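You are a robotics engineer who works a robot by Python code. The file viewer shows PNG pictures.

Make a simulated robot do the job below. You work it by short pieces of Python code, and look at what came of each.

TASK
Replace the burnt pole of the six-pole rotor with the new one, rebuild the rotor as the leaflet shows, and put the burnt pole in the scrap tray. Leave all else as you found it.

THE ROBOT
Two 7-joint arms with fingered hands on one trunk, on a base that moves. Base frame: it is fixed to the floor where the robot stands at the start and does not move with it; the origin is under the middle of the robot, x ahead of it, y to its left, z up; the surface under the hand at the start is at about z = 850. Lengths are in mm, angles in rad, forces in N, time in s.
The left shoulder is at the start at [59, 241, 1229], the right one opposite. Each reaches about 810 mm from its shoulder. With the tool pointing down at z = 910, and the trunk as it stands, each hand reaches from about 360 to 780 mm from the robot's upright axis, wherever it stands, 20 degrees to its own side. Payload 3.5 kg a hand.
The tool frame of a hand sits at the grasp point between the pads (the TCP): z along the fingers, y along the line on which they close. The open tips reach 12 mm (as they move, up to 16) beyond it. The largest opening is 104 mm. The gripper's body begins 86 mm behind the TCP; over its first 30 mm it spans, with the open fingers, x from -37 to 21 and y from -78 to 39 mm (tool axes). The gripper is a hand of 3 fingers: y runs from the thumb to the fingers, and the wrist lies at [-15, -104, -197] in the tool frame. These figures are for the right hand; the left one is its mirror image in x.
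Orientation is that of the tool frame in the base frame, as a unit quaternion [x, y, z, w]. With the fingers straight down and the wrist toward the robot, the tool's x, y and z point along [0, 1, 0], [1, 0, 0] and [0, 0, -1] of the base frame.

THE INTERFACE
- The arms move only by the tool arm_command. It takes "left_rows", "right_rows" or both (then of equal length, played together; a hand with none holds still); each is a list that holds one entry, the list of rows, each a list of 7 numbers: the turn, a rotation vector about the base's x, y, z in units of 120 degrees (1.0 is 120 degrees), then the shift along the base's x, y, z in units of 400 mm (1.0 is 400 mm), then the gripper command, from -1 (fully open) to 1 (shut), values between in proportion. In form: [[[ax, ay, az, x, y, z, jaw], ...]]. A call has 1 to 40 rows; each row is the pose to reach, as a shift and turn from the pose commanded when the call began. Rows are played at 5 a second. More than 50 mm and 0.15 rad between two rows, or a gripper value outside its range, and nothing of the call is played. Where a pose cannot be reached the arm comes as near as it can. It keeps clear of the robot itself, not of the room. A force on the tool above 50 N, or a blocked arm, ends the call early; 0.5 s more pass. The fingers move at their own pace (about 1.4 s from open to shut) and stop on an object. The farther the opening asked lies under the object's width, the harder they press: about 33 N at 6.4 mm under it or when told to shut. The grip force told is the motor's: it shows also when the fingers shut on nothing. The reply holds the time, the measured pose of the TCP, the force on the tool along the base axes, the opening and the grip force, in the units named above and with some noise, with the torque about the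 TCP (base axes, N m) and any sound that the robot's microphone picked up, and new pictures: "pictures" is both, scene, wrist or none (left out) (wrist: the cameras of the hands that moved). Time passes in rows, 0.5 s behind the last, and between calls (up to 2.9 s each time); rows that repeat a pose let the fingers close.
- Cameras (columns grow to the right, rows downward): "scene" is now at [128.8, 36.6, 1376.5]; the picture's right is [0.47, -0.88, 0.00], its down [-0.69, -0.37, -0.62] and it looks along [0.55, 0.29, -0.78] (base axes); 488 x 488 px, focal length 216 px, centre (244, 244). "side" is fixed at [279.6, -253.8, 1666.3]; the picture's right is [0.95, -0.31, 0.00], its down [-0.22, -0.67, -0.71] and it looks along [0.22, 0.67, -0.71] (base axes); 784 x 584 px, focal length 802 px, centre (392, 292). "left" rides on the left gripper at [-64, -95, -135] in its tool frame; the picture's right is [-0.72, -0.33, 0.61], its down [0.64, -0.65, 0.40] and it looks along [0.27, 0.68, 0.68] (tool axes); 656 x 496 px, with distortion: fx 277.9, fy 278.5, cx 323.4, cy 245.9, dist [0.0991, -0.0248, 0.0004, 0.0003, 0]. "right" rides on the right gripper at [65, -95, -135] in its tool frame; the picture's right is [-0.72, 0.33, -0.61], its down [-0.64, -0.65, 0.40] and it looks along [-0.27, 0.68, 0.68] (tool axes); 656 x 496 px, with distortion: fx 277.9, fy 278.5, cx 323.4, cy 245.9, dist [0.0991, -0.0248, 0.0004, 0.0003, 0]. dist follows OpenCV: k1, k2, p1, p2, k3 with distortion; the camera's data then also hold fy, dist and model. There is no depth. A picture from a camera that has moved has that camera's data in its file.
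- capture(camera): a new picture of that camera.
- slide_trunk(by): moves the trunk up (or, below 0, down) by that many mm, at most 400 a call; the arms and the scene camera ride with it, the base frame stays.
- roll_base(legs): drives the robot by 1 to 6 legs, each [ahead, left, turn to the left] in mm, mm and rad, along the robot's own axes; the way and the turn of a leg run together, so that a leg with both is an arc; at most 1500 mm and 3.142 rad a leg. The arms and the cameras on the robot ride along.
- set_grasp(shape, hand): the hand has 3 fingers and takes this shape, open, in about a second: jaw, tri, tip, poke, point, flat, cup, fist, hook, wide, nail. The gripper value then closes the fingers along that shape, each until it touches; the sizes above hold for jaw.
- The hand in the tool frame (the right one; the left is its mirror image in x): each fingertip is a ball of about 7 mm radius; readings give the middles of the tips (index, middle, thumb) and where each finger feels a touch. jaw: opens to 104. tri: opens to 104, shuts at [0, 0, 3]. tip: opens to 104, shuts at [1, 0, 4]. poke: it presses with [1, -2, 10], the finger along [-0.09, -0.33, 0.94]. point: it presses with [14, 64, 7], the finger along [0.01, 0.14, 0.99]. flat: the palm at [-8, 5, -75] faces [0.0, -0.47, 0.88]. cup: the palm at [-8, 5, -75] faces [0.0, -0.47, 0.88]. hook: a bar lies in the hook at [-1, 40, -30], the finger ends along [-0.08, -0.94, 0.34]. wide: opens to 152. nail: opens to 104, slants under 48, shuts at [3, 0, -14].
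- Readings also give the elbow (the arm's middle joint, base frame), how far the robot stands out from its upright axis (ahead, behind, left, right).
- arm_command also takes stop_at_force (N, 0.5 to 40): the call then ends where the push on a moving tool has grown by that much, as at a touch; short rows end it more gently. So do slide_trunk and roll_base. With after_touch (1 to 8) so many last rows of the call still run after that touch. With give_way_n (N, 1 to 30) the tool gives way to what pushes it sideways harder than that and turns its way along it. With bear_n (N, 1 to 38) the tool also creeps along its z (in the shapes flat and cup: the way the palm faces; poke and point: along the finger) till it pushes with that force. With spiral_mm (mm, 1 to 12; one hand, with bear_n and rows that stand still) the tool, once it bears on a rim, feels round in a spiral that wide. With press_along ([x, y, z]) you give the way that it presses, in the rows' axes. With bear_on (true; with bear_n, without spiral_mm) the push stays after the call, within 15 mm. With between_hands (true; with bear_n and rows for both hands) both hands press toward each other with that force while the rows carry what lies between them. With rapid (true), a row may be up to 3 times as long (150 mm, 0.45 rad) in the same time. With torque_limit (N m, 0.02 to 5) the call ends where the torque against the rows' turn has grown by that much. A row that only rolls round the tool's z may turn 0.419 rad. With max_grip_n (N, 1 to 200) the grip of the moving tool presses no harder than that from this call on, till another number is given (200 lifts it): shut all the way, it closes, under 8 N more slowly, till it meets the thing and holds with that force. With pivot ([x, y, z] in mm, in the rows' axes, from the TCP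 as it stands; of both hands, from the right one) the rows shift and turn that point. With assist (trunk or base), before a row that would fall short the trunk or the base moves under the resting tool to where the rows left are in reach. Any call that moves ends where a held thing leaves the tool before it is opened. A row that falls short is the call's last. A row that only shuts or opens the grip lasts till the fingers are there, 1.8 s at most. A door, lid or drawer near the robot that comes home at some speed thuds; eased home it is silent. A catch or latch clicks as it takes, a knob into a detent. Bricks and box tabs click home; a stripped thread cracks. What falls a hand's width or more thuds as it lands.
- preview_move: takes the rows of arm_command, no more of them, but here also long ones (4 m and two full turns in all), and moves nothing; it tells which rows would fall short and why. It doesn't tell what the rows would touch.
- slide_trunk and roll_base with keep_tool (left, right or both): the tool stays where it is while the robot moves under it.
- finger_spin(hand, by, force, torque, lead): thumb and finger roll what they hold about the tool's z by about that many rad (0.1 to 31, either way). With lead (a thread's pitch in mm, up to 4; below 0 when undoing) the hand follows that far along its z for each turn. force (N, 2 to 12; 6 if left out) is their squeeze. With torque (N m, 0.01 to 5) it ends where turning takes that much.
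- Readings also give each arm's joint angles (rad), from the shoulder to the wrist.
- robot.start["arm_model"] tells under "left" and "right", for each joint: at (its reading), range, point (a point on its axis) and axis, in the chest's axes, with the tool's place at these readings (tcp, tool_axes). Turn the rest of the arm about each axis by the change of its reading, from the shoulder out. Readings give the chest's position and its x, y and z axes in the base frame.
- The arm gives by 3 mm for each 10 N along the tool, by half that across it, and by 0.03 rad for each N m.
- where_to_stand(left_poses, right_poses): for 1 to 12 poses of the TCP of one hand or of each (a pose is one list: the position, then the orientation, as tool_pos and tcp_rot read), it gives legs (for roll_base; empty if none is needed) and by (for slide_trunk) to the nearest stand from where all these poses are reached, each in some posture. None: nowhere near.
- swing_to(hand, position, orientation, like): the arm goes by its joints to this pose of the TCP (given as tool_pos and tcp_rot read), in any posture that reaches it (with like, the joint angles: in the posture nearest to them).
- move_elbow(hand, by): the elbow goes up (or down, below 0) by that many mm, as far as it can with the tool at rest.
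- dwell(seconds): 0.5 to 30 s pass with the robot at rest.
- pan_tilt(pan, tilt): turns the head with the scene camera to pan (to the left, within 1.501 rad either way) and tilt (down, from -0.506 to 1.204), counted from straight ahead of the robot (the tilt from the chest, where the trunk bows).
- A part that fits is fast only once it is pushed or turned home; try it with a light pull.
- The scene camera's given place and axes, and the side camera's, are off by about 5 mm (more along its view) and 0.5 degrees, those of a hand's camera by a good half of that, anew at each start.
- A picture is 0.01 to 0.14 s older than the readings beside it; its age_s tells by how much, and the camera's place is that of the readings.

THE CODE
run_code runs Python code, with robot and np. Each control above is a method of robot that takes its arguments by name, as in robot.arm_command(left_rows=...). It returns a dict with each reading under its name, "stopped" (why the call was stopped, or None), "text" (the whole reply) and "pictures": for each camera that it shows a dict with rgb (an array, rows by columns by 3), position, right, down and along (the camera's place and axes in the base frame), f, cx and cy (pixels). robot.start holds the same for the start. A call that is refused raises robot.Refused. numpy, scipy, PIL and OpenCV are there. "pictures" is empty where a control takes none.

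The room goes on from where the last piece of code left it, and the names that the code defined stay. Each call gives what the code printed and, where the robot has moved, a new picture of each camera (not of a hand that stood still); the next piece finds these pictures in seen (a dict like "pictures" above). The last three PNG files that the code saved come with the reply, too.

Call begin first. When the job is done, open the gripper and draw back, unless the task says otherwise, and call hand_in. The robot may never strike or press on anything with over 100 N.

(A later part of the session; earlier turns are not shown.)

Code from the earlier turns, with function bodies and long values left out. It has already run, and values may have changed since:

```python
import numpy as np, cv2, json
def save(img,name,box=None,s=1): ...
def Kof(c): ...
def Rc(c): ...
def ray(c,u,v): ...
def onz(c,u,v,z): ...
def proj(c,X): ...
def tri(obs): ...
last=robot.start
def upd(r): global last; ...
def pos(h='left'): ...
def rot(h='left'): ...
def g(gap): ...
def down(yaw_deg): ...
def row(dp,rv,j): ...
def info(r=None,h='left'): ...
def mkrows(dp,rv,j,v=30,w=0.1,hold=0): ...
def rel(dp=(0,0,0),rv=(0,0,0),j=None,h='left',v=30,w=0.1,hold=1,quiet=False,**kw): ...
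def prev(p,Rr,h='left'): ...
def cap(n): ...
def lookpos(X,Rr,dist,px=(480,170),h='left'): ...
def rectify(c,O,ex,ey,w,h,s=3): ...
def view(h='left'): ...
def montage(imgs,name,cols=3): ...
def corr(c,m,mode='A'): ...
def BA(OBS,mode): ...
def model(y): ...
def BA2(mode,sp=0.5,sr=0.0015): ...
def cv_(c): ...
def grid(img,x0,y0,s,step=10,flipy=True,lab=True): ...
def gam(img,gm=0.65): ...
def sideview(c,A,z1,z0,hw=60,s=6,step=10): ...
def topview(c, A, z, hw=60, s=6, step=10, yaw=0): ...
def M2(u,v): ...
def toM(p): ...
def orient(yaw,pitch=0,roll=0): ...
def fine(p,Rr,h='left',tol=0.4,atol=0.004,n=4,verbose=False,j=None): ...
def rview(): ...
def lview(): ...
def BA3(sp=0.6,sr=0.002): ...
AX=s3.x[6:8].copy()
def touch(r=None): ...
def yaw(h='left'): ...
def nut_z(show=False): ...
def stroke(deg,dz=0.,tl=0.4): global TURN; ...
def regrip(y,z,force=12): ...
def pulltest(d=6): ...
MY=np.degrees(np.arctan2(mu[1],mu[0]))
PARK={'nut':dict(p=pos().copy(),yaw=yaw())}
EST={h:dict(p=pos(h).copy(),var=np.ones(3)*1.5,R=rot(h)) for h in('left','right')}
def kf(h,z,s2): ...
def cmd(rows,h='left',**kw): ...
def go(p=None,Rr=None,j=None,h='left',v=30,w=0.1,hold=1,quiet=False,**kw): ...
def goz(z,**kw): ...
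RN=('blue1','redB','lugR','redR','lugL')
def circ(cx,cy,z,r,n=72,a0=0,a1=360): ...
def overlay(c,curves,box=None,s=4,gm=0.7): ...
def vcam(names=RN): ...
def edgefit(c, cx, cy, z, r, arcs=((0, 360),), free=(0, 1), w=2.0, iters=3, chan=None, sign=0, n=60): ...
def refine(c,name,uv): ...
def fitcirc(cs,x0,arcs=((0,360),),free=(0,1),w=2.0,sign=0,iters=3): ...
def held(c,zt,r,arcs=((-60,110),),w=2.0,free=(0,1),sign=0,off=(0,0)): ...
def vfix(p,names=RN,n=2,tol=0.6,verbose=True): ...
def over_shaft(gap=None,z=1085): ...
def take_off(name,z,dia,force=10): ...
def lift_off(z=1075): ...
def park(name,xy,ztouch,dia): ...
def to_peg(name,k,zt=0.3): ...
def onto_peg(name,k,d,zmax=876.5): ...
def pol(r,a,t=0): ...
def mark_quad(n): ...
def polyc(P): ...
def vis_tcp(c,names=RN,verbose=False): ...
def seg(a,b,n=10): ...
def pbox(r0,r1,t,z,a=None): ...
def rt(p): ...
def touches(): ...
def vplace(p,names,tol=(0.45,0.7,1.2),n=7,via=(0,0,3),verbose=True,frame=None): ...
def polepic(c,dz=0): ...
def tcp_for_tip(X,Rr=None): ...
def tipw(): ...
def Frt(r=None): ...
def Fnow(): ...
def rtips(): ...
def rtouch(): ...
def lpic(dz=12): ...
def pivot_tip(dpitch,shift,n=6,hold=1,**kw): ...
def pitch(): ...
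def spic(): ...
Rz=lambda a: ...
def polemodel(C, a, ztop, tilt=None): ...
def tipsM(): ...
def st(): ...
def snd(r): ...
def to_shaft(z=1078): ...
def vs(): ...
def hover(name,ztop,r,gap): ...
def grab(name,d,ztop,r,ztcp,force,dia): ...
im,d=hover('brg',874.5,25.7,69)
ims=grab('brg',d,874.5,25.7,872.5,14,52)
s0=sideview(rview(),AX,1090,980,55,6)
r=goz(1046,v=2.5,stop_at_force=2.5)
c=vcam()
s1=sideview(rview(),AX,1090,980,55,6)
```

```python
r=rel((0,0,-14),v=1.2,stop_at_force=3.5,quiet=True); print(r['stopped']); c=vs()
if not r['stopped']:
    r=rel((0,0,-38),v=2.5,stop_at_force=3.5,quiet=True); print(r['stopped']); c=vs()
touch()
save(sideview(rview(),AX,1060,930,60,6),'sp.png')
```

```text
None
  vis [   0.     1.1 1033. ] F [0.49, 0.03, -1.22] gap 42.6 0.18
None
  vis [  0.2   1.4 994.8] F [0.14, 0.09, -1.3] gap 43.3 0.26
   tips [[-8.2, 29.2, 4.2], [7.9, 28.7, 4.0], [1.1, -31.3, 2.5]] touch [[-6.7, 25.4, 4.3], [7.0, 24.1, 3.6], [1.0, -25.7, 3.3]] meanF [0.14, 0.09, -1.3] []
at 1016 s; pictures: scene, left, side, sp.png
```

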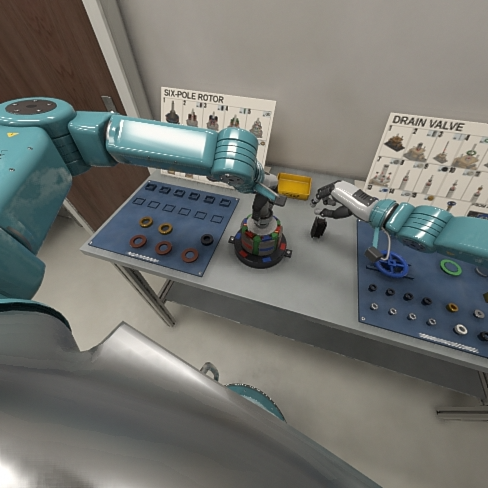

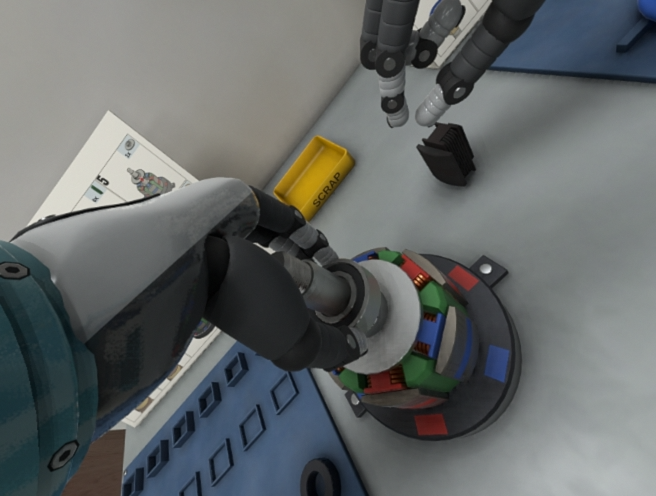

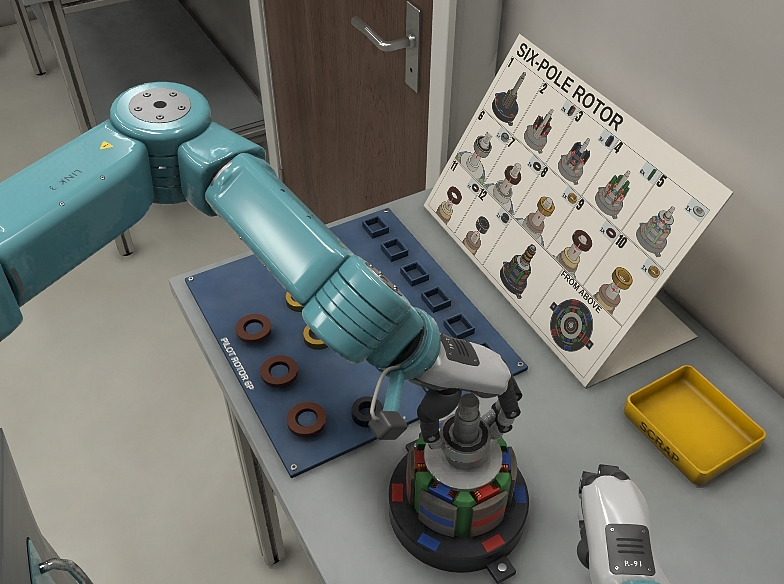

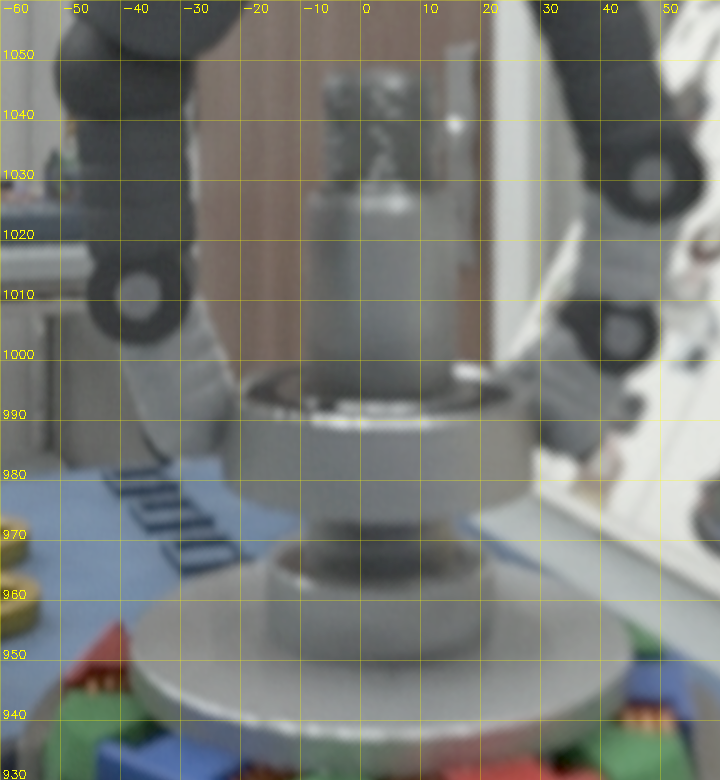

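```python
def seat(zexp,dia,ztop,r_):
    z=vis_tcp(lview())[0][2]
    r=rel((0,0,zexp-5-z),v=1.3,stop_at_force=3.5,quiet=True); print(r['stopped']); c=vs()
    assert r['stopped'] and c['tp'][2]<zexp+2.5
    rel(j=g(dia+15),hold=3,quiet=True)
    EST['left']['p']=c['tp'].copy()
    r=goz(1075,v=8,stop_at_force=3,quiet=True); print(r['stopped'])
    c=vcam()
    return [sideview(rview(),AX,1060,930,60,6),overlay(c,[circ(*AX,ztop,r_,36)],box=(320,250,470,400),s=5)]
ims=seat(982.5,52,983,25.7); montage(ims,'sp.png',2)
im,d=hover('w1',875.7,23.3,63); save(im,'l.png')
```

```text
stopped in row 13 (left hand): the force on the tool changed by as much as was asked; the commanded pose now lies on the row's line, as far along as the tool got
  vis [  0.1   1.4 982. ] F [1.09, 0.68, 0.28] gap 43.6 0.26
None
off [-1.39 -0.54] 0.2840241144132398
at 1032 s; pictures: scene, left, side, sp.png, l.png
```

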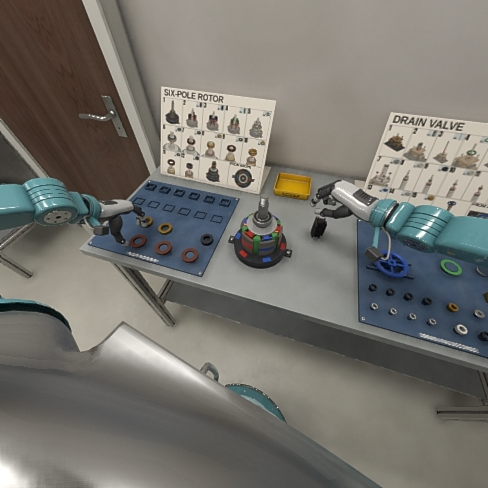

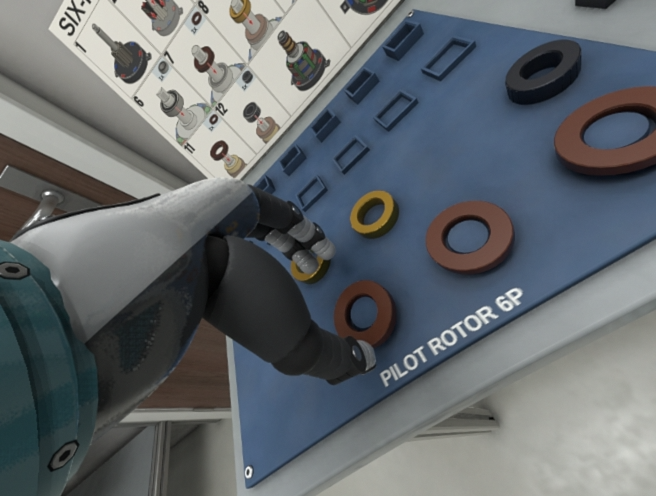

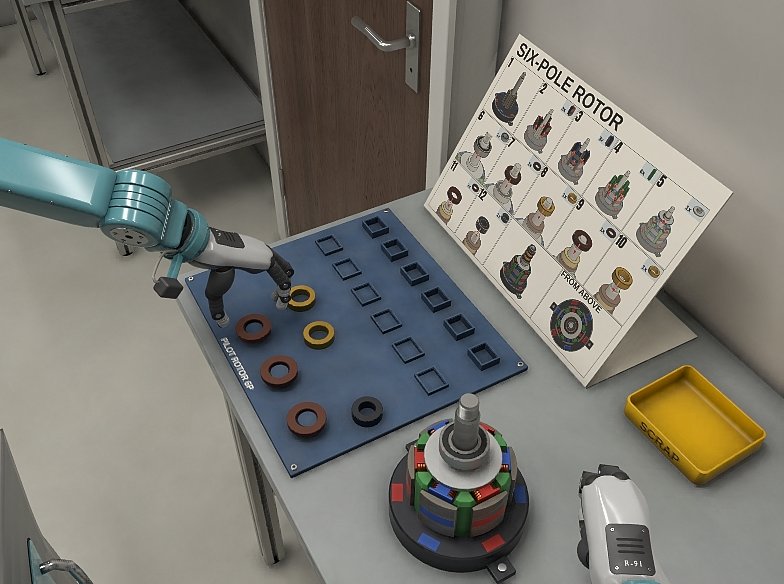

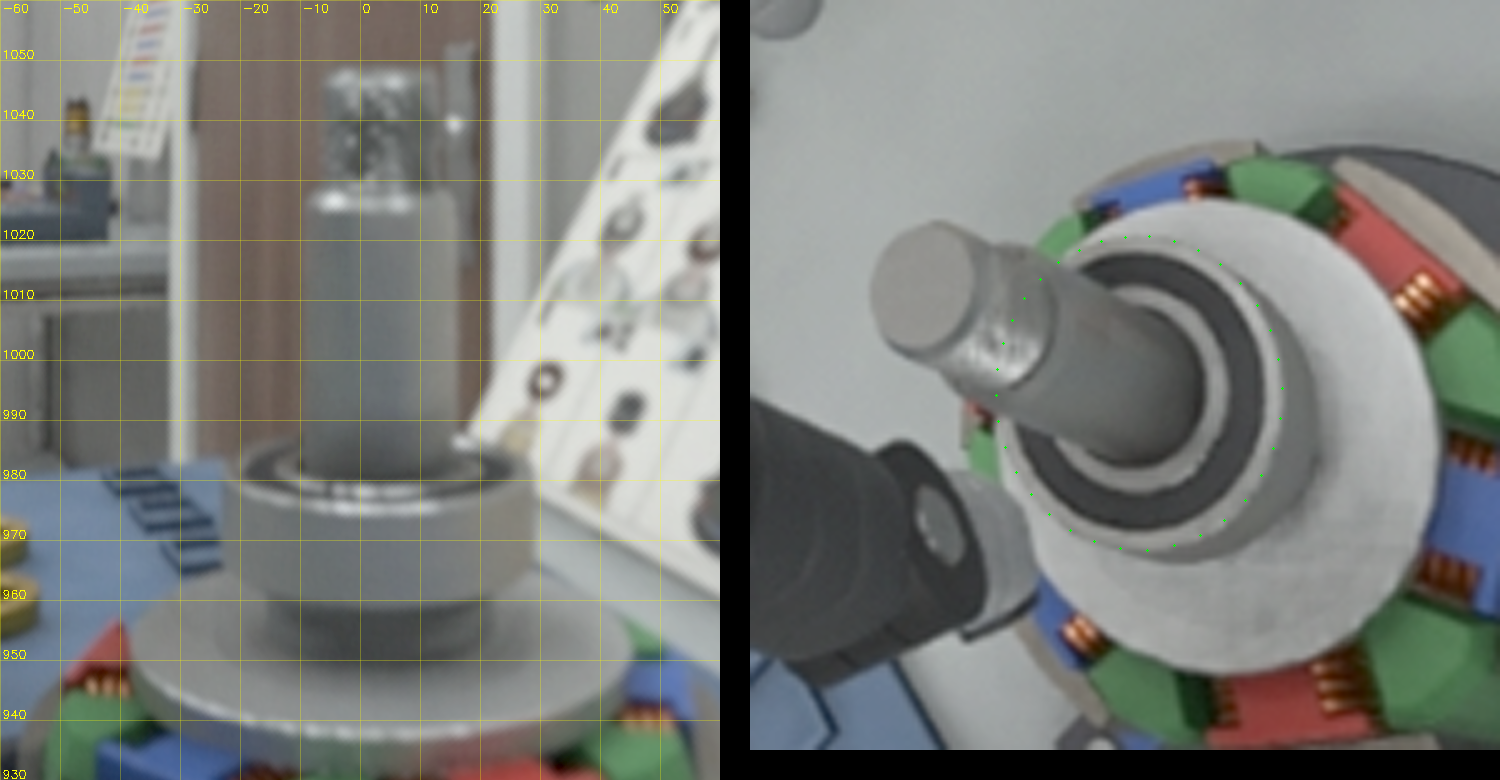

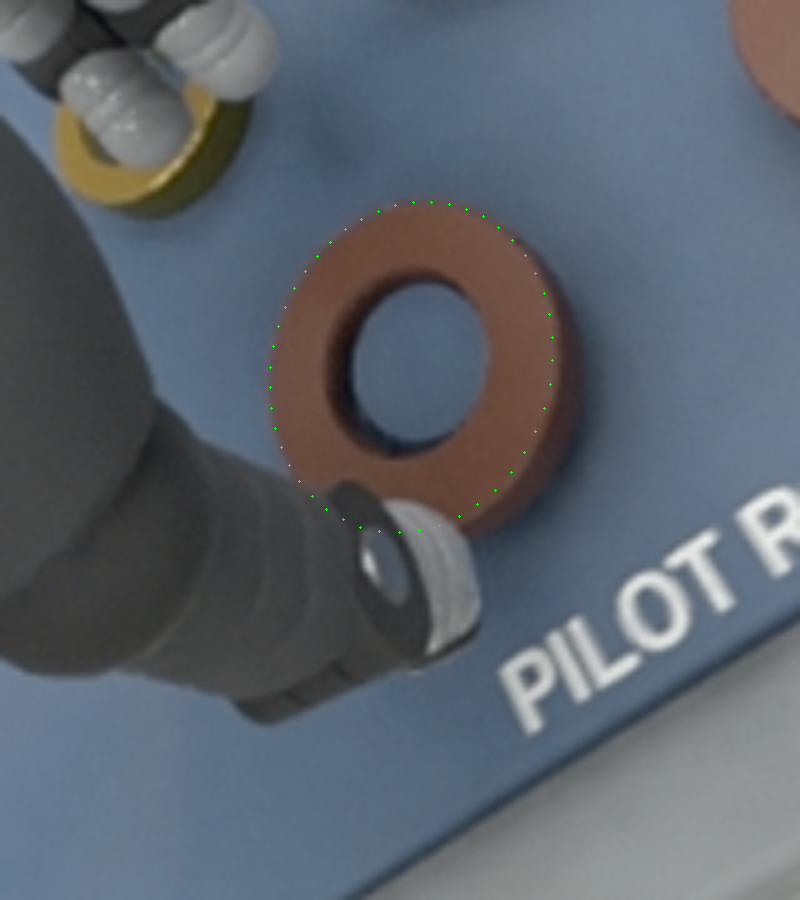

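```python
def grab(name,d,ztop,r,ztcp,force,dia):
    rel(np.r_[d,ztop+14-EST['left']['p'][2]],v=8,quiet=True)
    c=lview(); best=None
    for o in [(0,0),(1.5,0),(-1.5,0),(0,1.5),(0,-1.5)]:
        x,e=fitcirc([c],[c['tp'][0]+o[0],c['tp'][1]+o[1],ztop,r],arcs=((-60,110),),w=2)
        if best is None or e<best[1]: best=(x,e)
    x,e=best; d=x[:2]-c['tp'][:2]; print('off',d,e,pos())
    a=overlay(c,[circ(*x,48)],box=(270,220,430,400),s=4)
    assert np.linalg.norm(d)<3.5
    if e>0.33: d=d*0
    r_=rel(np.r_[d*0.7,ztcp-0.5*(EST['left']['p'][2]+pos()[2])],v=2.5,stop_at_force=2.5,quiet=True); print(r_['stopped'],pos())
    rel(j=g(dia-18),hold=5,max_grip_n=force,quiet=True); touch()
    r_=rel((0,0,25),v=3,stop_at_force=6,quiet=True); upd(robot.dwell(seconds=0.5)); print(r_['stopped'],last['left_finger_gap']); touch()
    c2=lview(); xo,e=held(c2,ztop-ztcp,r); print('held',xo[:2]-c2['tp'][:2],e)
    return [a,overlay(c2,[circ(*xo,48)],box=(270,220,430,400),s=4)]
def over_thread(zlow,r,zt):
    assert len([q for q in last['left_touch'] if q is not None])==3
    to_shaft(1068)
    s0=sideview(rview(),AX,1090,980,55,6)
    r_=goz(zlow,v=2.5,stop_at_force=2.5,quiet=True); print(r_['stopped'])
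    if not r_['stopped']: vfix(np.r_[AX,zlow],tol=0.6)
    c=vcam(); s1=sideview(rview(),AX,1090,980,55,6)
    montage([s0,s1,overlay(c,[circ(*AX,1048.3,9.75,24),circ(*AX,c['tp'][2]+zt,r,36)],box=(280,230,410,380),s=5)],'sp.png',3)
ims=grab('w1',d,875.7,23.3,875.7,10,47); montage(ims,'l.png',2)
over_thread(1043,23.3,0)
```

```text
off [ 1.02 -1.09] 0.1874534001036334 [342.6 500.8 889.1]
None [344.  498.7 876.1]
   tips [[-8.5, 26.8, 4.0], [8.2, 28.5, 3.1], [0.5, -28.8, 3.0]] touch [[-8.6, 22.2, 3.3], [6.6, 23.6, 2.7], [0.0, -23.5, 2.5]] meanF [-0.14, 0.05, 0.04] []
None 42.2
   tips [[-8.5, 26.8, 4.0], [8.2, 28.5, 3.1], [0.5, -28.8, 3.0]] touch [[-8.2, 22.3, 4.1], [7.1, 24.5, 2.5], [0.5, -23.0, 3.5]] meanF [-0.17, -0.05, 0.13] []
held [0.21 1.22] 0.23710791565116546
   vis [ 507.81  174.69 1067.93] [-0.03 -0.05  0.06] 0.14 est [ 507.65  174.65 1068.2 ]
None
   vis [ 508.27  175.1  1042.74] [-0.05 -0.04  0.03] 0.17 est [ 508.27  175.1  1042.74]
at 1050 s; pictures: scene, left, side, l.png, sp.png
```

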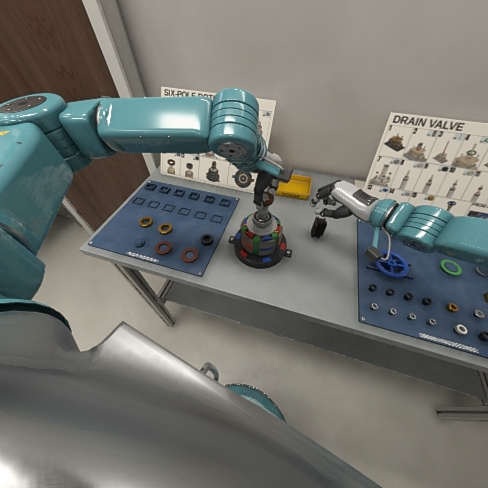

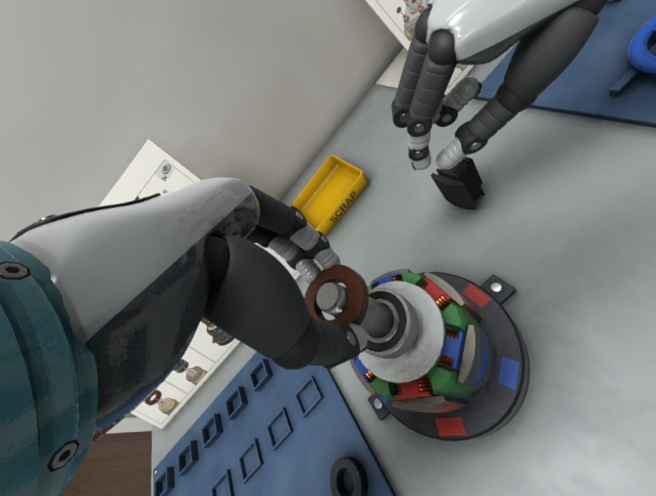

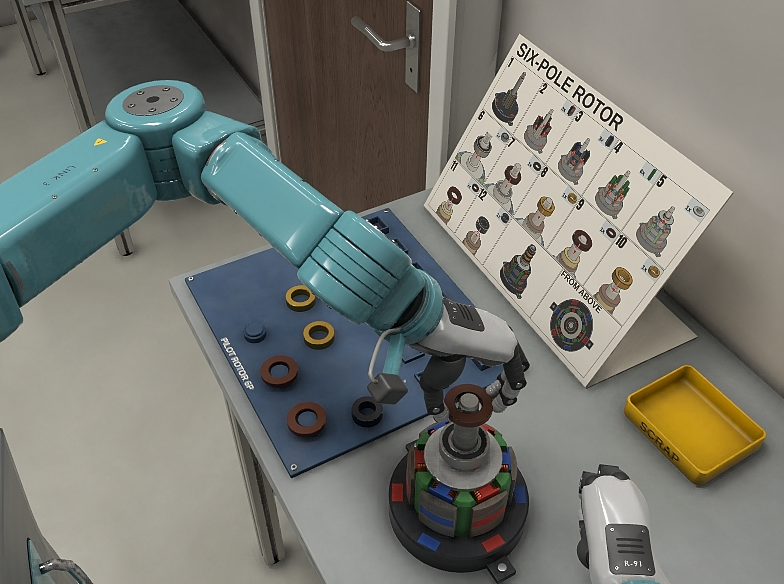

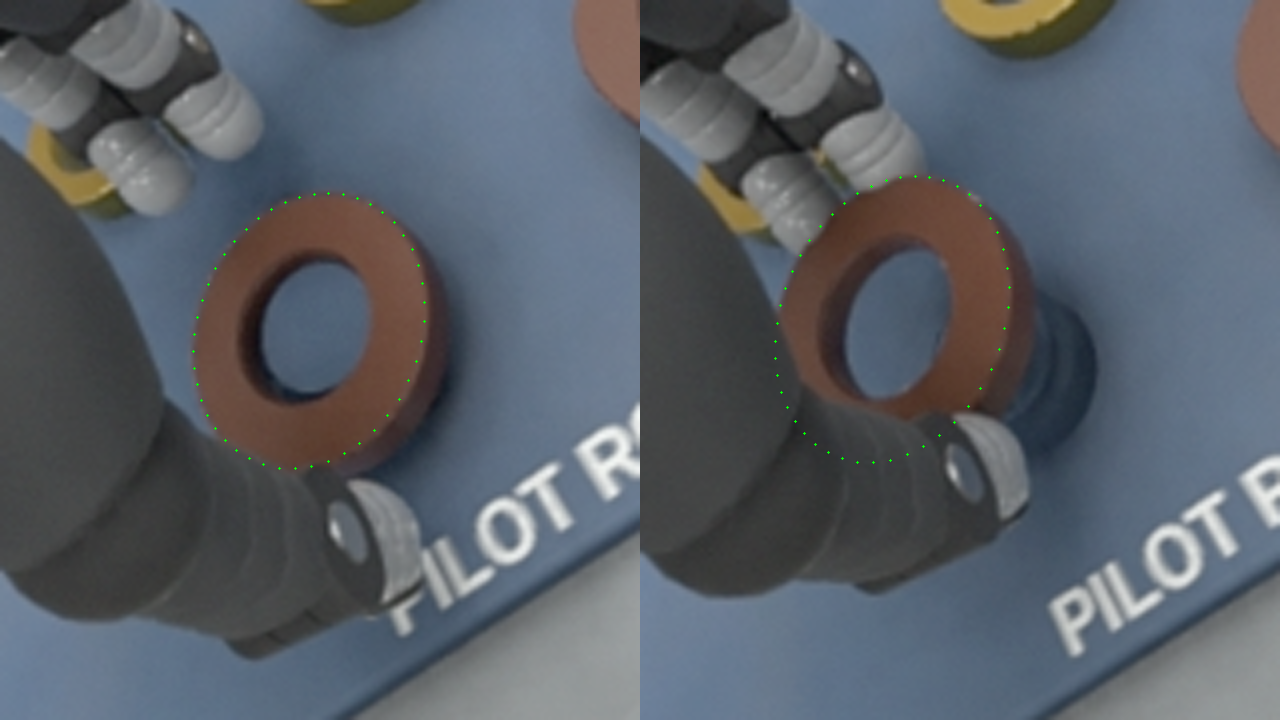

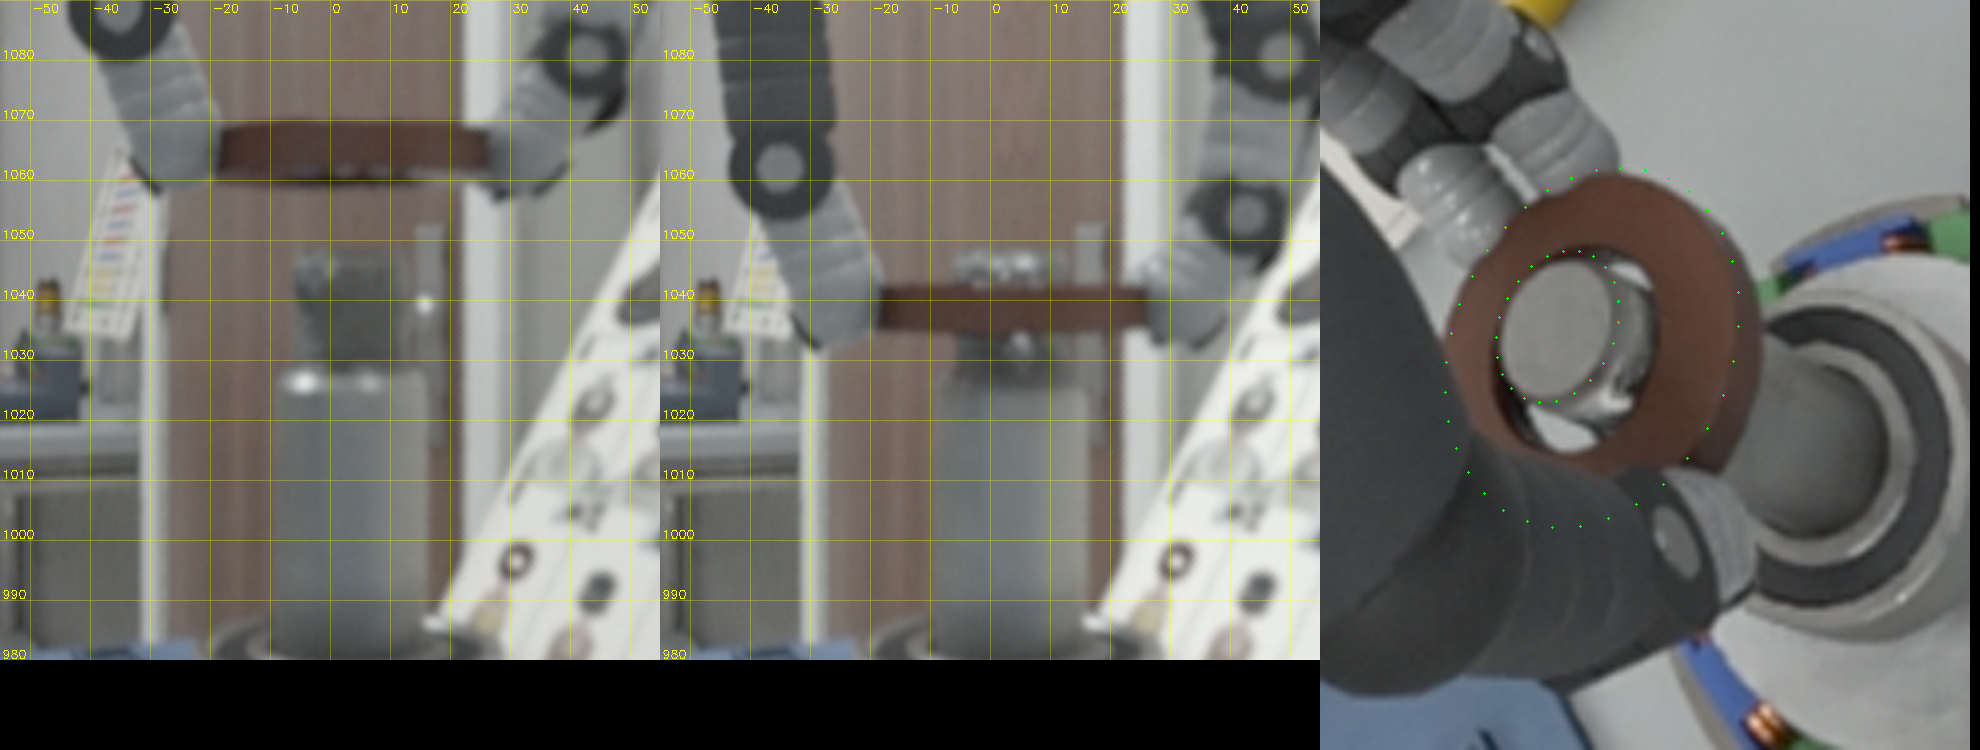

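```python
def slide(zexp):
    r=rel((0,0,-14),v=1.2,stop_at_force=3,quiet=True); print(r['stopped']); c=vs()
    assert not r['stopped']
    dz=zexp+7-c['tp'][2]
    if dz<-3:
        r=rel((0,0,dz),v=2.5,stop_at_force=3.5,quiet=True); print(r['stopped']); c=vs()
        assert not r['stopped']
slide(992)
ims=seat(992,47,991,23.3); montage(ims,'sp.png',2)
im,d=hover('r1',871.5,21,59); save(im,'l.png')
```

```text
None
  vis [   0.6   -0.5 1028.5] F [-0.94, -2.83, 0.72] gap 41.1 0.17
None
  vis [  1.   -0.4 998.6] F [-0.76, -3.08, 1.2] gap 40.0 0.23
stopped in row 9 (left hand): the force on the tool changed by as much as was asked; the commanded pose now lies on the row's line, as far along as the tool got
  vis [  1.1  -0.6 991.1] F [0.17, -0.37, 0.98] gap 40.3 0.24
None
off [-1.03 -0.39] 0.24726291322118268
at 1072 s; pictures: scene, left, side, sp.png, l.png
```

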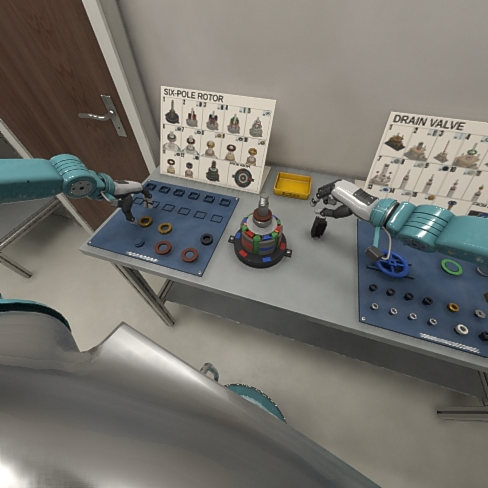

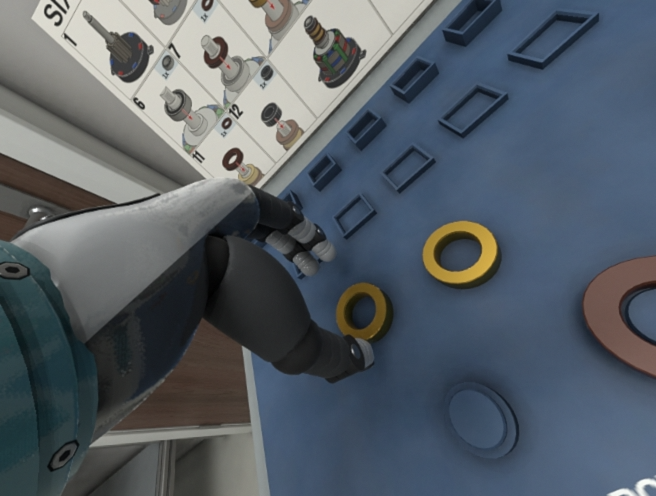

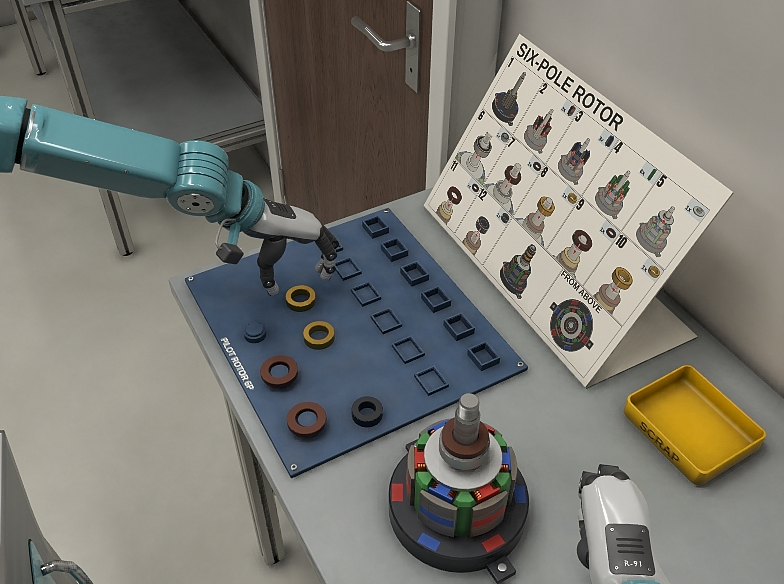

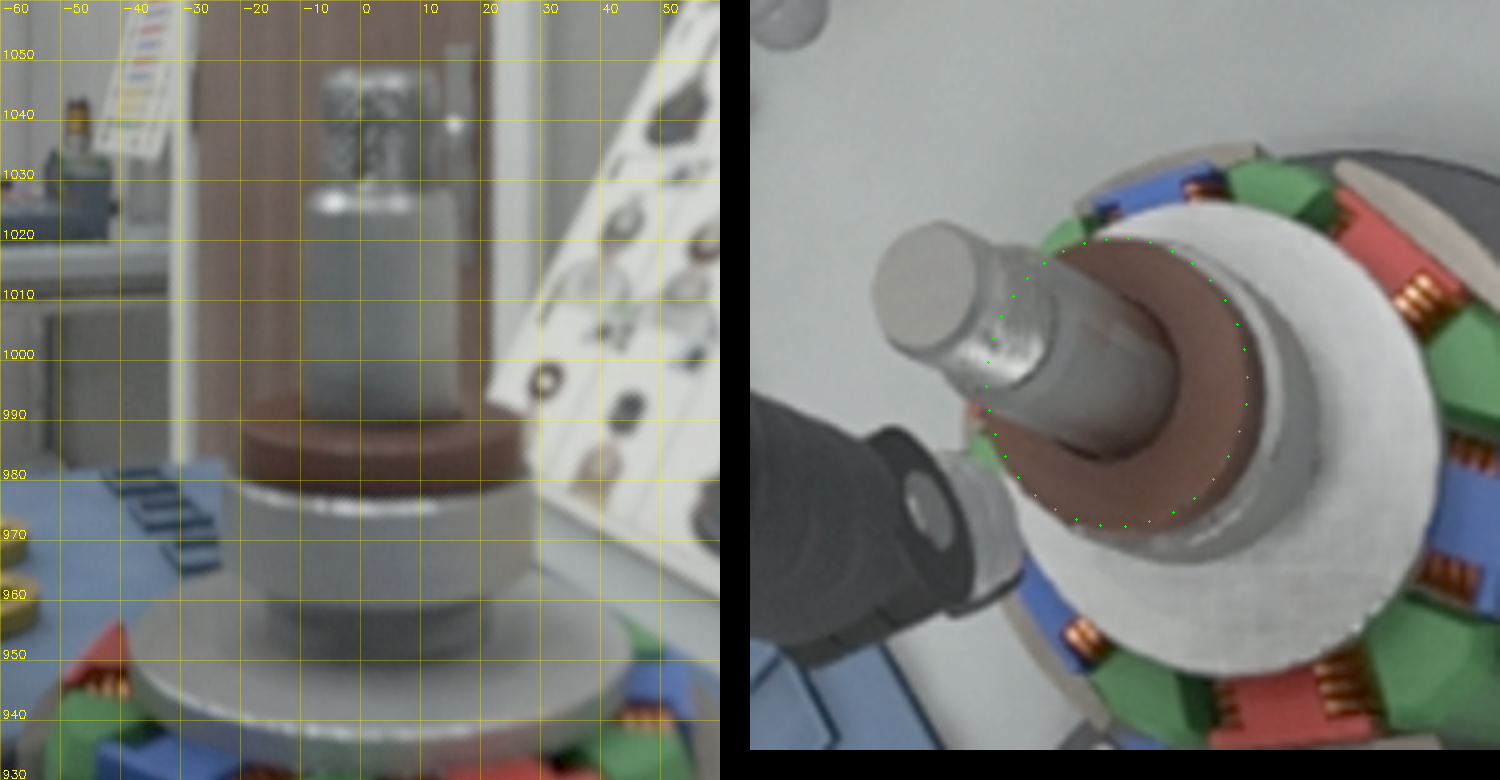

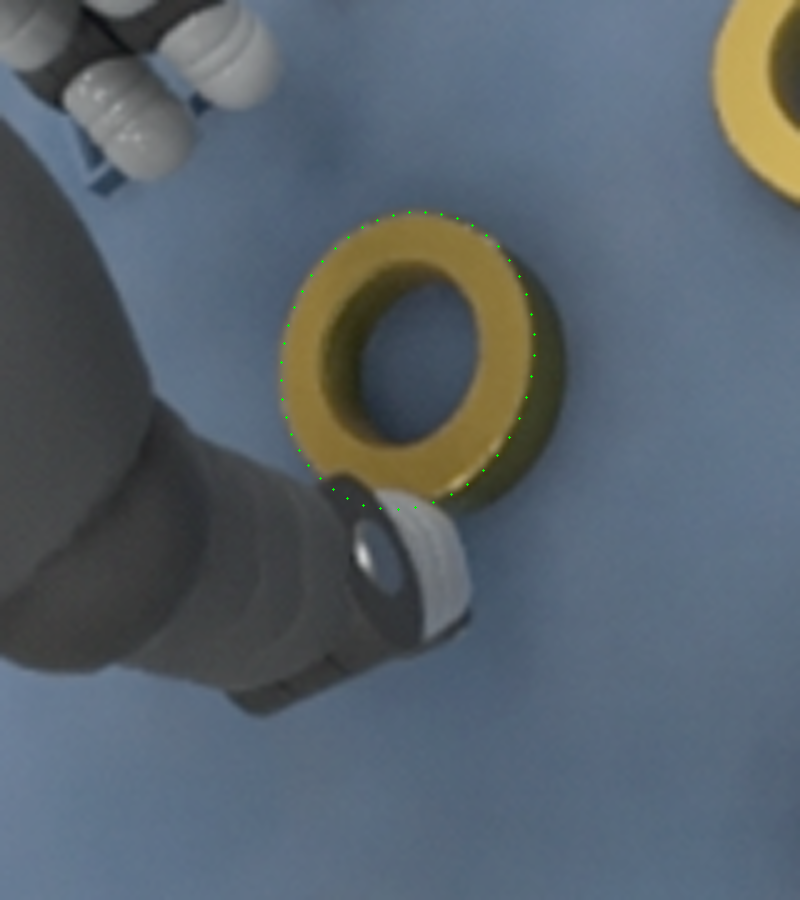

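```python
ims=grab('r1',d,871.5,21,871.2,10,42); montage(ims,'l.png',2)
over_thread(1044,21,0.3)
```

```text
off [-0.63  0.2 ] 0.21493340202587963 [417.6 542.1 884.3]
None [416.8 543.7 871.9]
   tips [[-8.7, 24.2, 4.4], [8.6, 23.5, 4.3], [0.2, -26.8, 2.9]] touch [[-7.1, 19.7, 4.0], [8.1, 19.3, 3.7], [-0.4, -21.2, 3.8]] meanF [0.08, -0.13, -0.07] []
None 34.0
   tips [[-8.7, 24.2, 4.4], [8.3, 23.8, 3.7], [0.6, -26.1, 3.0]] touch [[-7.1, 19.1, 3.7], [7.1, 18.7, 4.0], [0.9, -21.4, 3.0]] meanF [-0.25, -0.57, -0.92] []
held [-2.45 -1.7 ] 0.25679019020412697
   vis [ 508.    174.78 1068.05] [-0.03 -0.05  0.05] 0.13 est [ 508.19  175.31 1068.  ]
None
   vis [ 508.3   173.95 1043.97] [-0.06 -0.07  0.02] 0.16 est [ 507.85  175.24 1044.48]
at 1091 s; pictures: scene, left, side, l.png, sp.png
```

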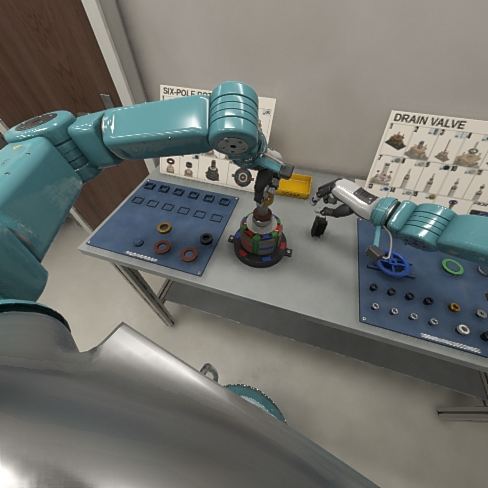

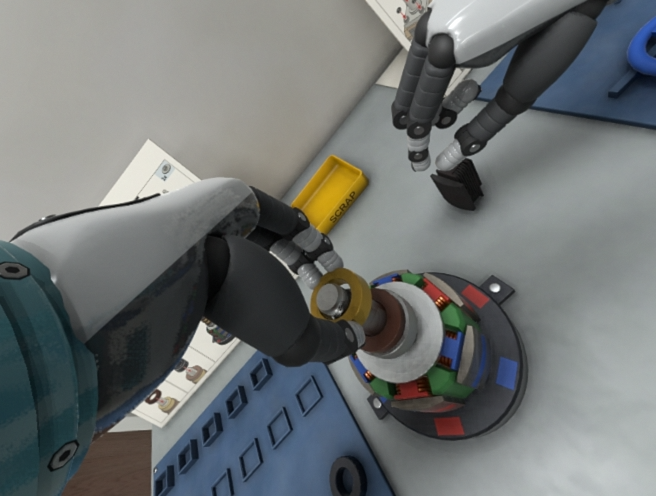

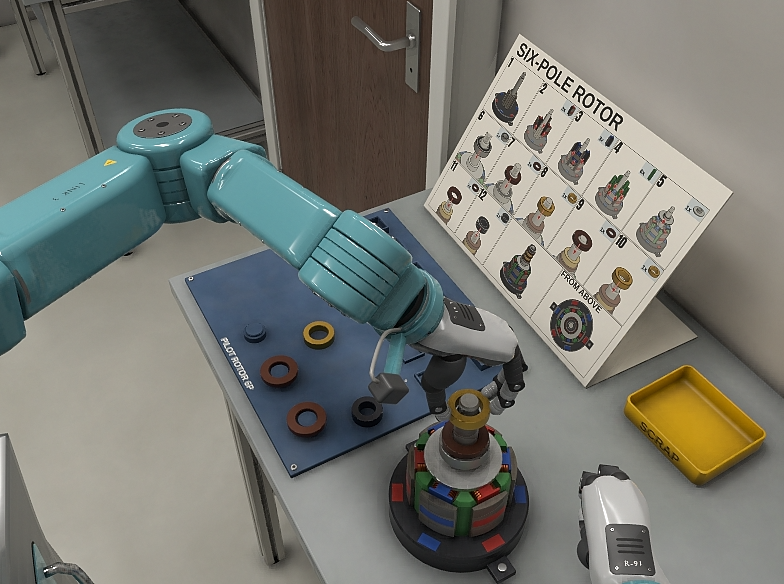

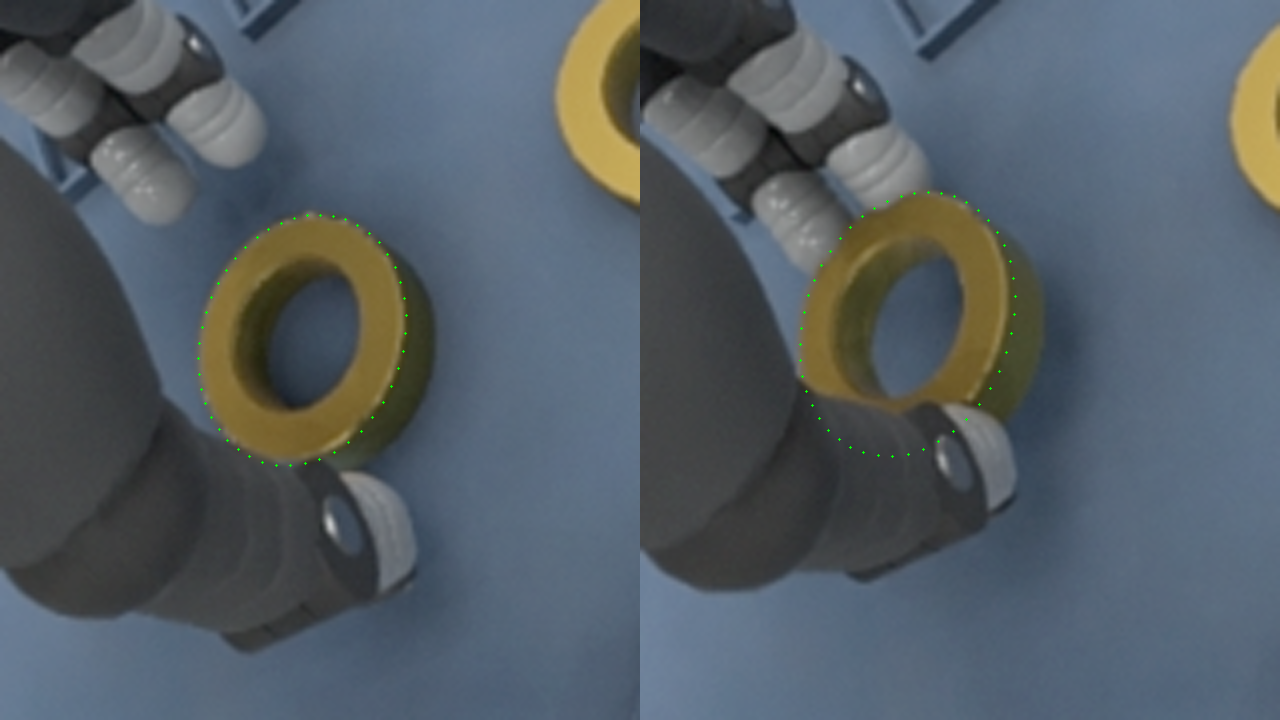

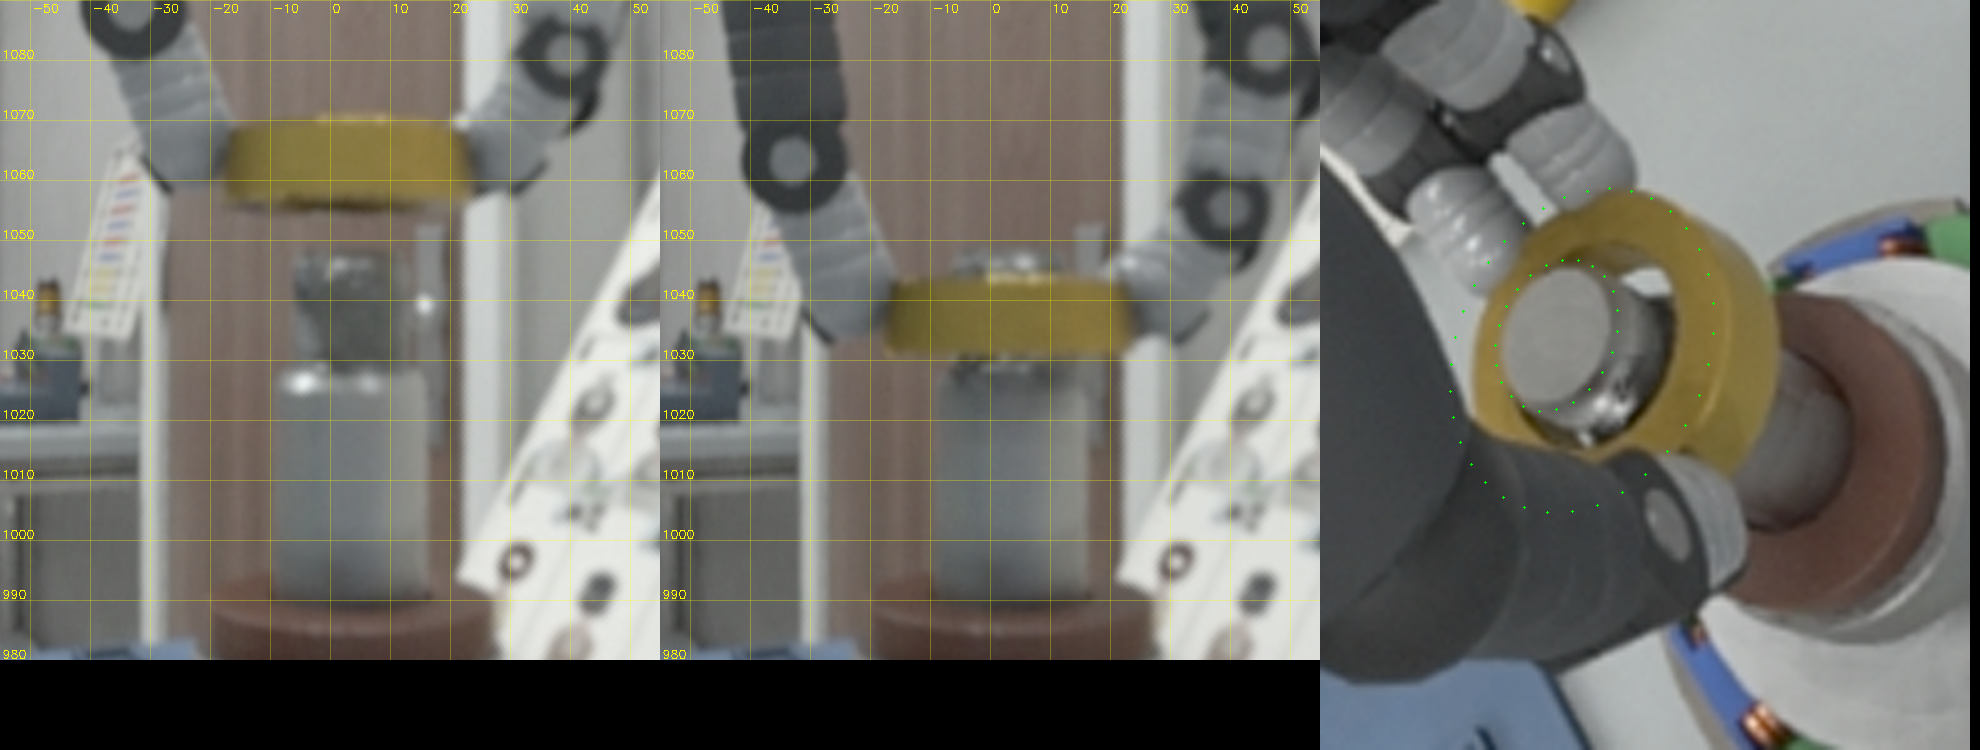

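```python
def nudge(p,tol=(0.5,0.5,1.5),via=(0,0,2.5),n=5):
    return vplace(p,RN,tol=tol,n=n,via=via,frame=0)
nudge(np.r_[AX+[0.4,0.3],1044])
c=vcam(); s1=sideview(rview(),AX,1090,980,55,6)
montage([s1,overlay(c,[circ(*AX,1048.3,9.75,24),circ(*AX,c['tp'][2]-0.3,21,36)],box=(280,230,410,380),s=5)],'sp.png',3)
```

```text
e [0.31 1.69 0.01]
    e [0.81 0.39 0.07]
    e [0.81 0.52 0.7 ]
    e [-0.12 -0.11 -0.73]
at 1094 s; pictures: scene, side, sp.png
```

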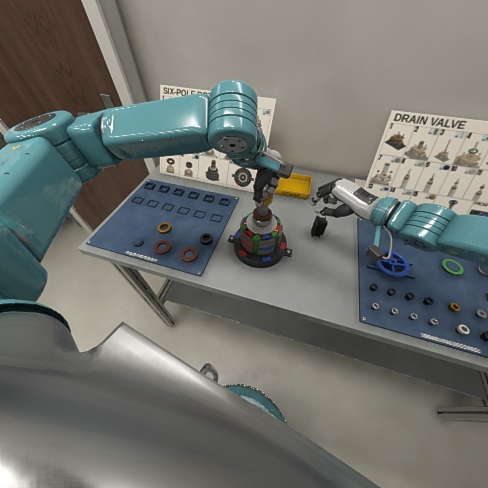

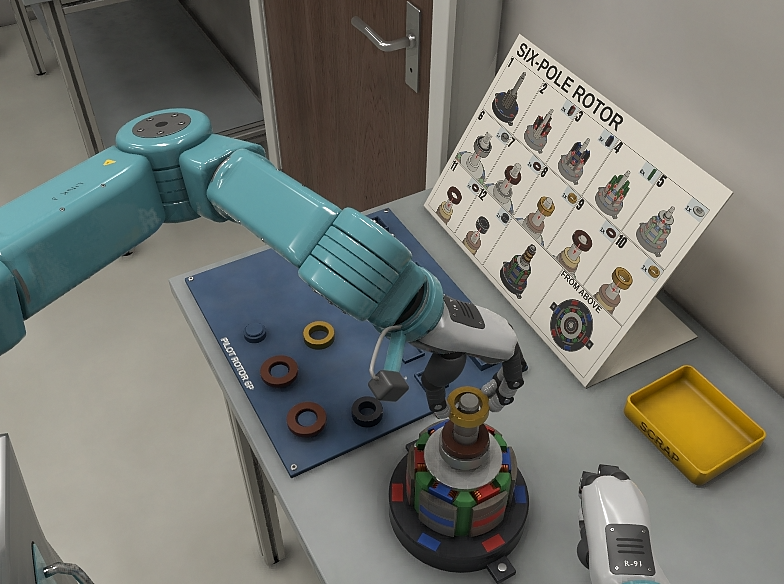

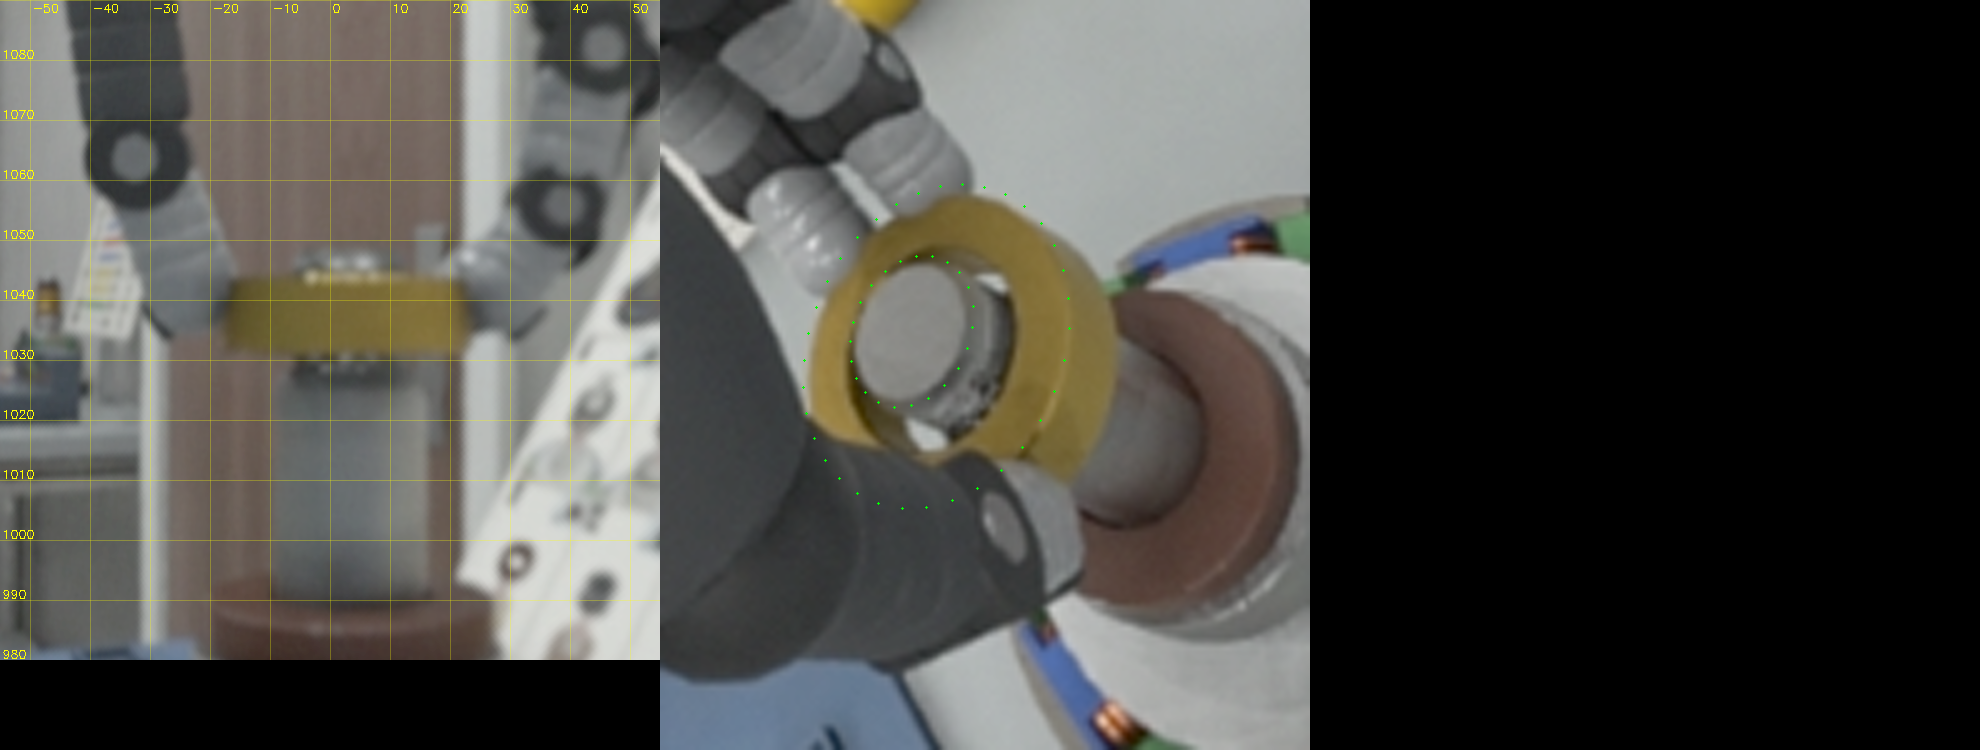

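```python
slide(1003.5)
ims=seat(1003.5,42,1003,21); montage(ims,'sp.png',2)
im,d=hover('w2',875.7,23.3,63); save(im,'l.png')
```

```text
None
  vis [   0.6    0.7 1030.6] F [0.51, -0.77, -0.26] gap 33.2 0.17
None
  vis [   0.5    0.5 1009.8] F [0.98, -0.57, -0.71] gap 33.0 0.21
stopped in row 7 (left hand): the force on the tool changed by as much as was asked; the commanded pose now lies on the row's line, as far along as the tool got
  vis [   1.4    0.8 1004. ] F [-0.46, -0.33, 0.8] gap 32.8 0.24
None
off [1.91 0.39] 0.30835005258552295
at 1114 s; pictures: scene, left, side, sp.png, l.png
```

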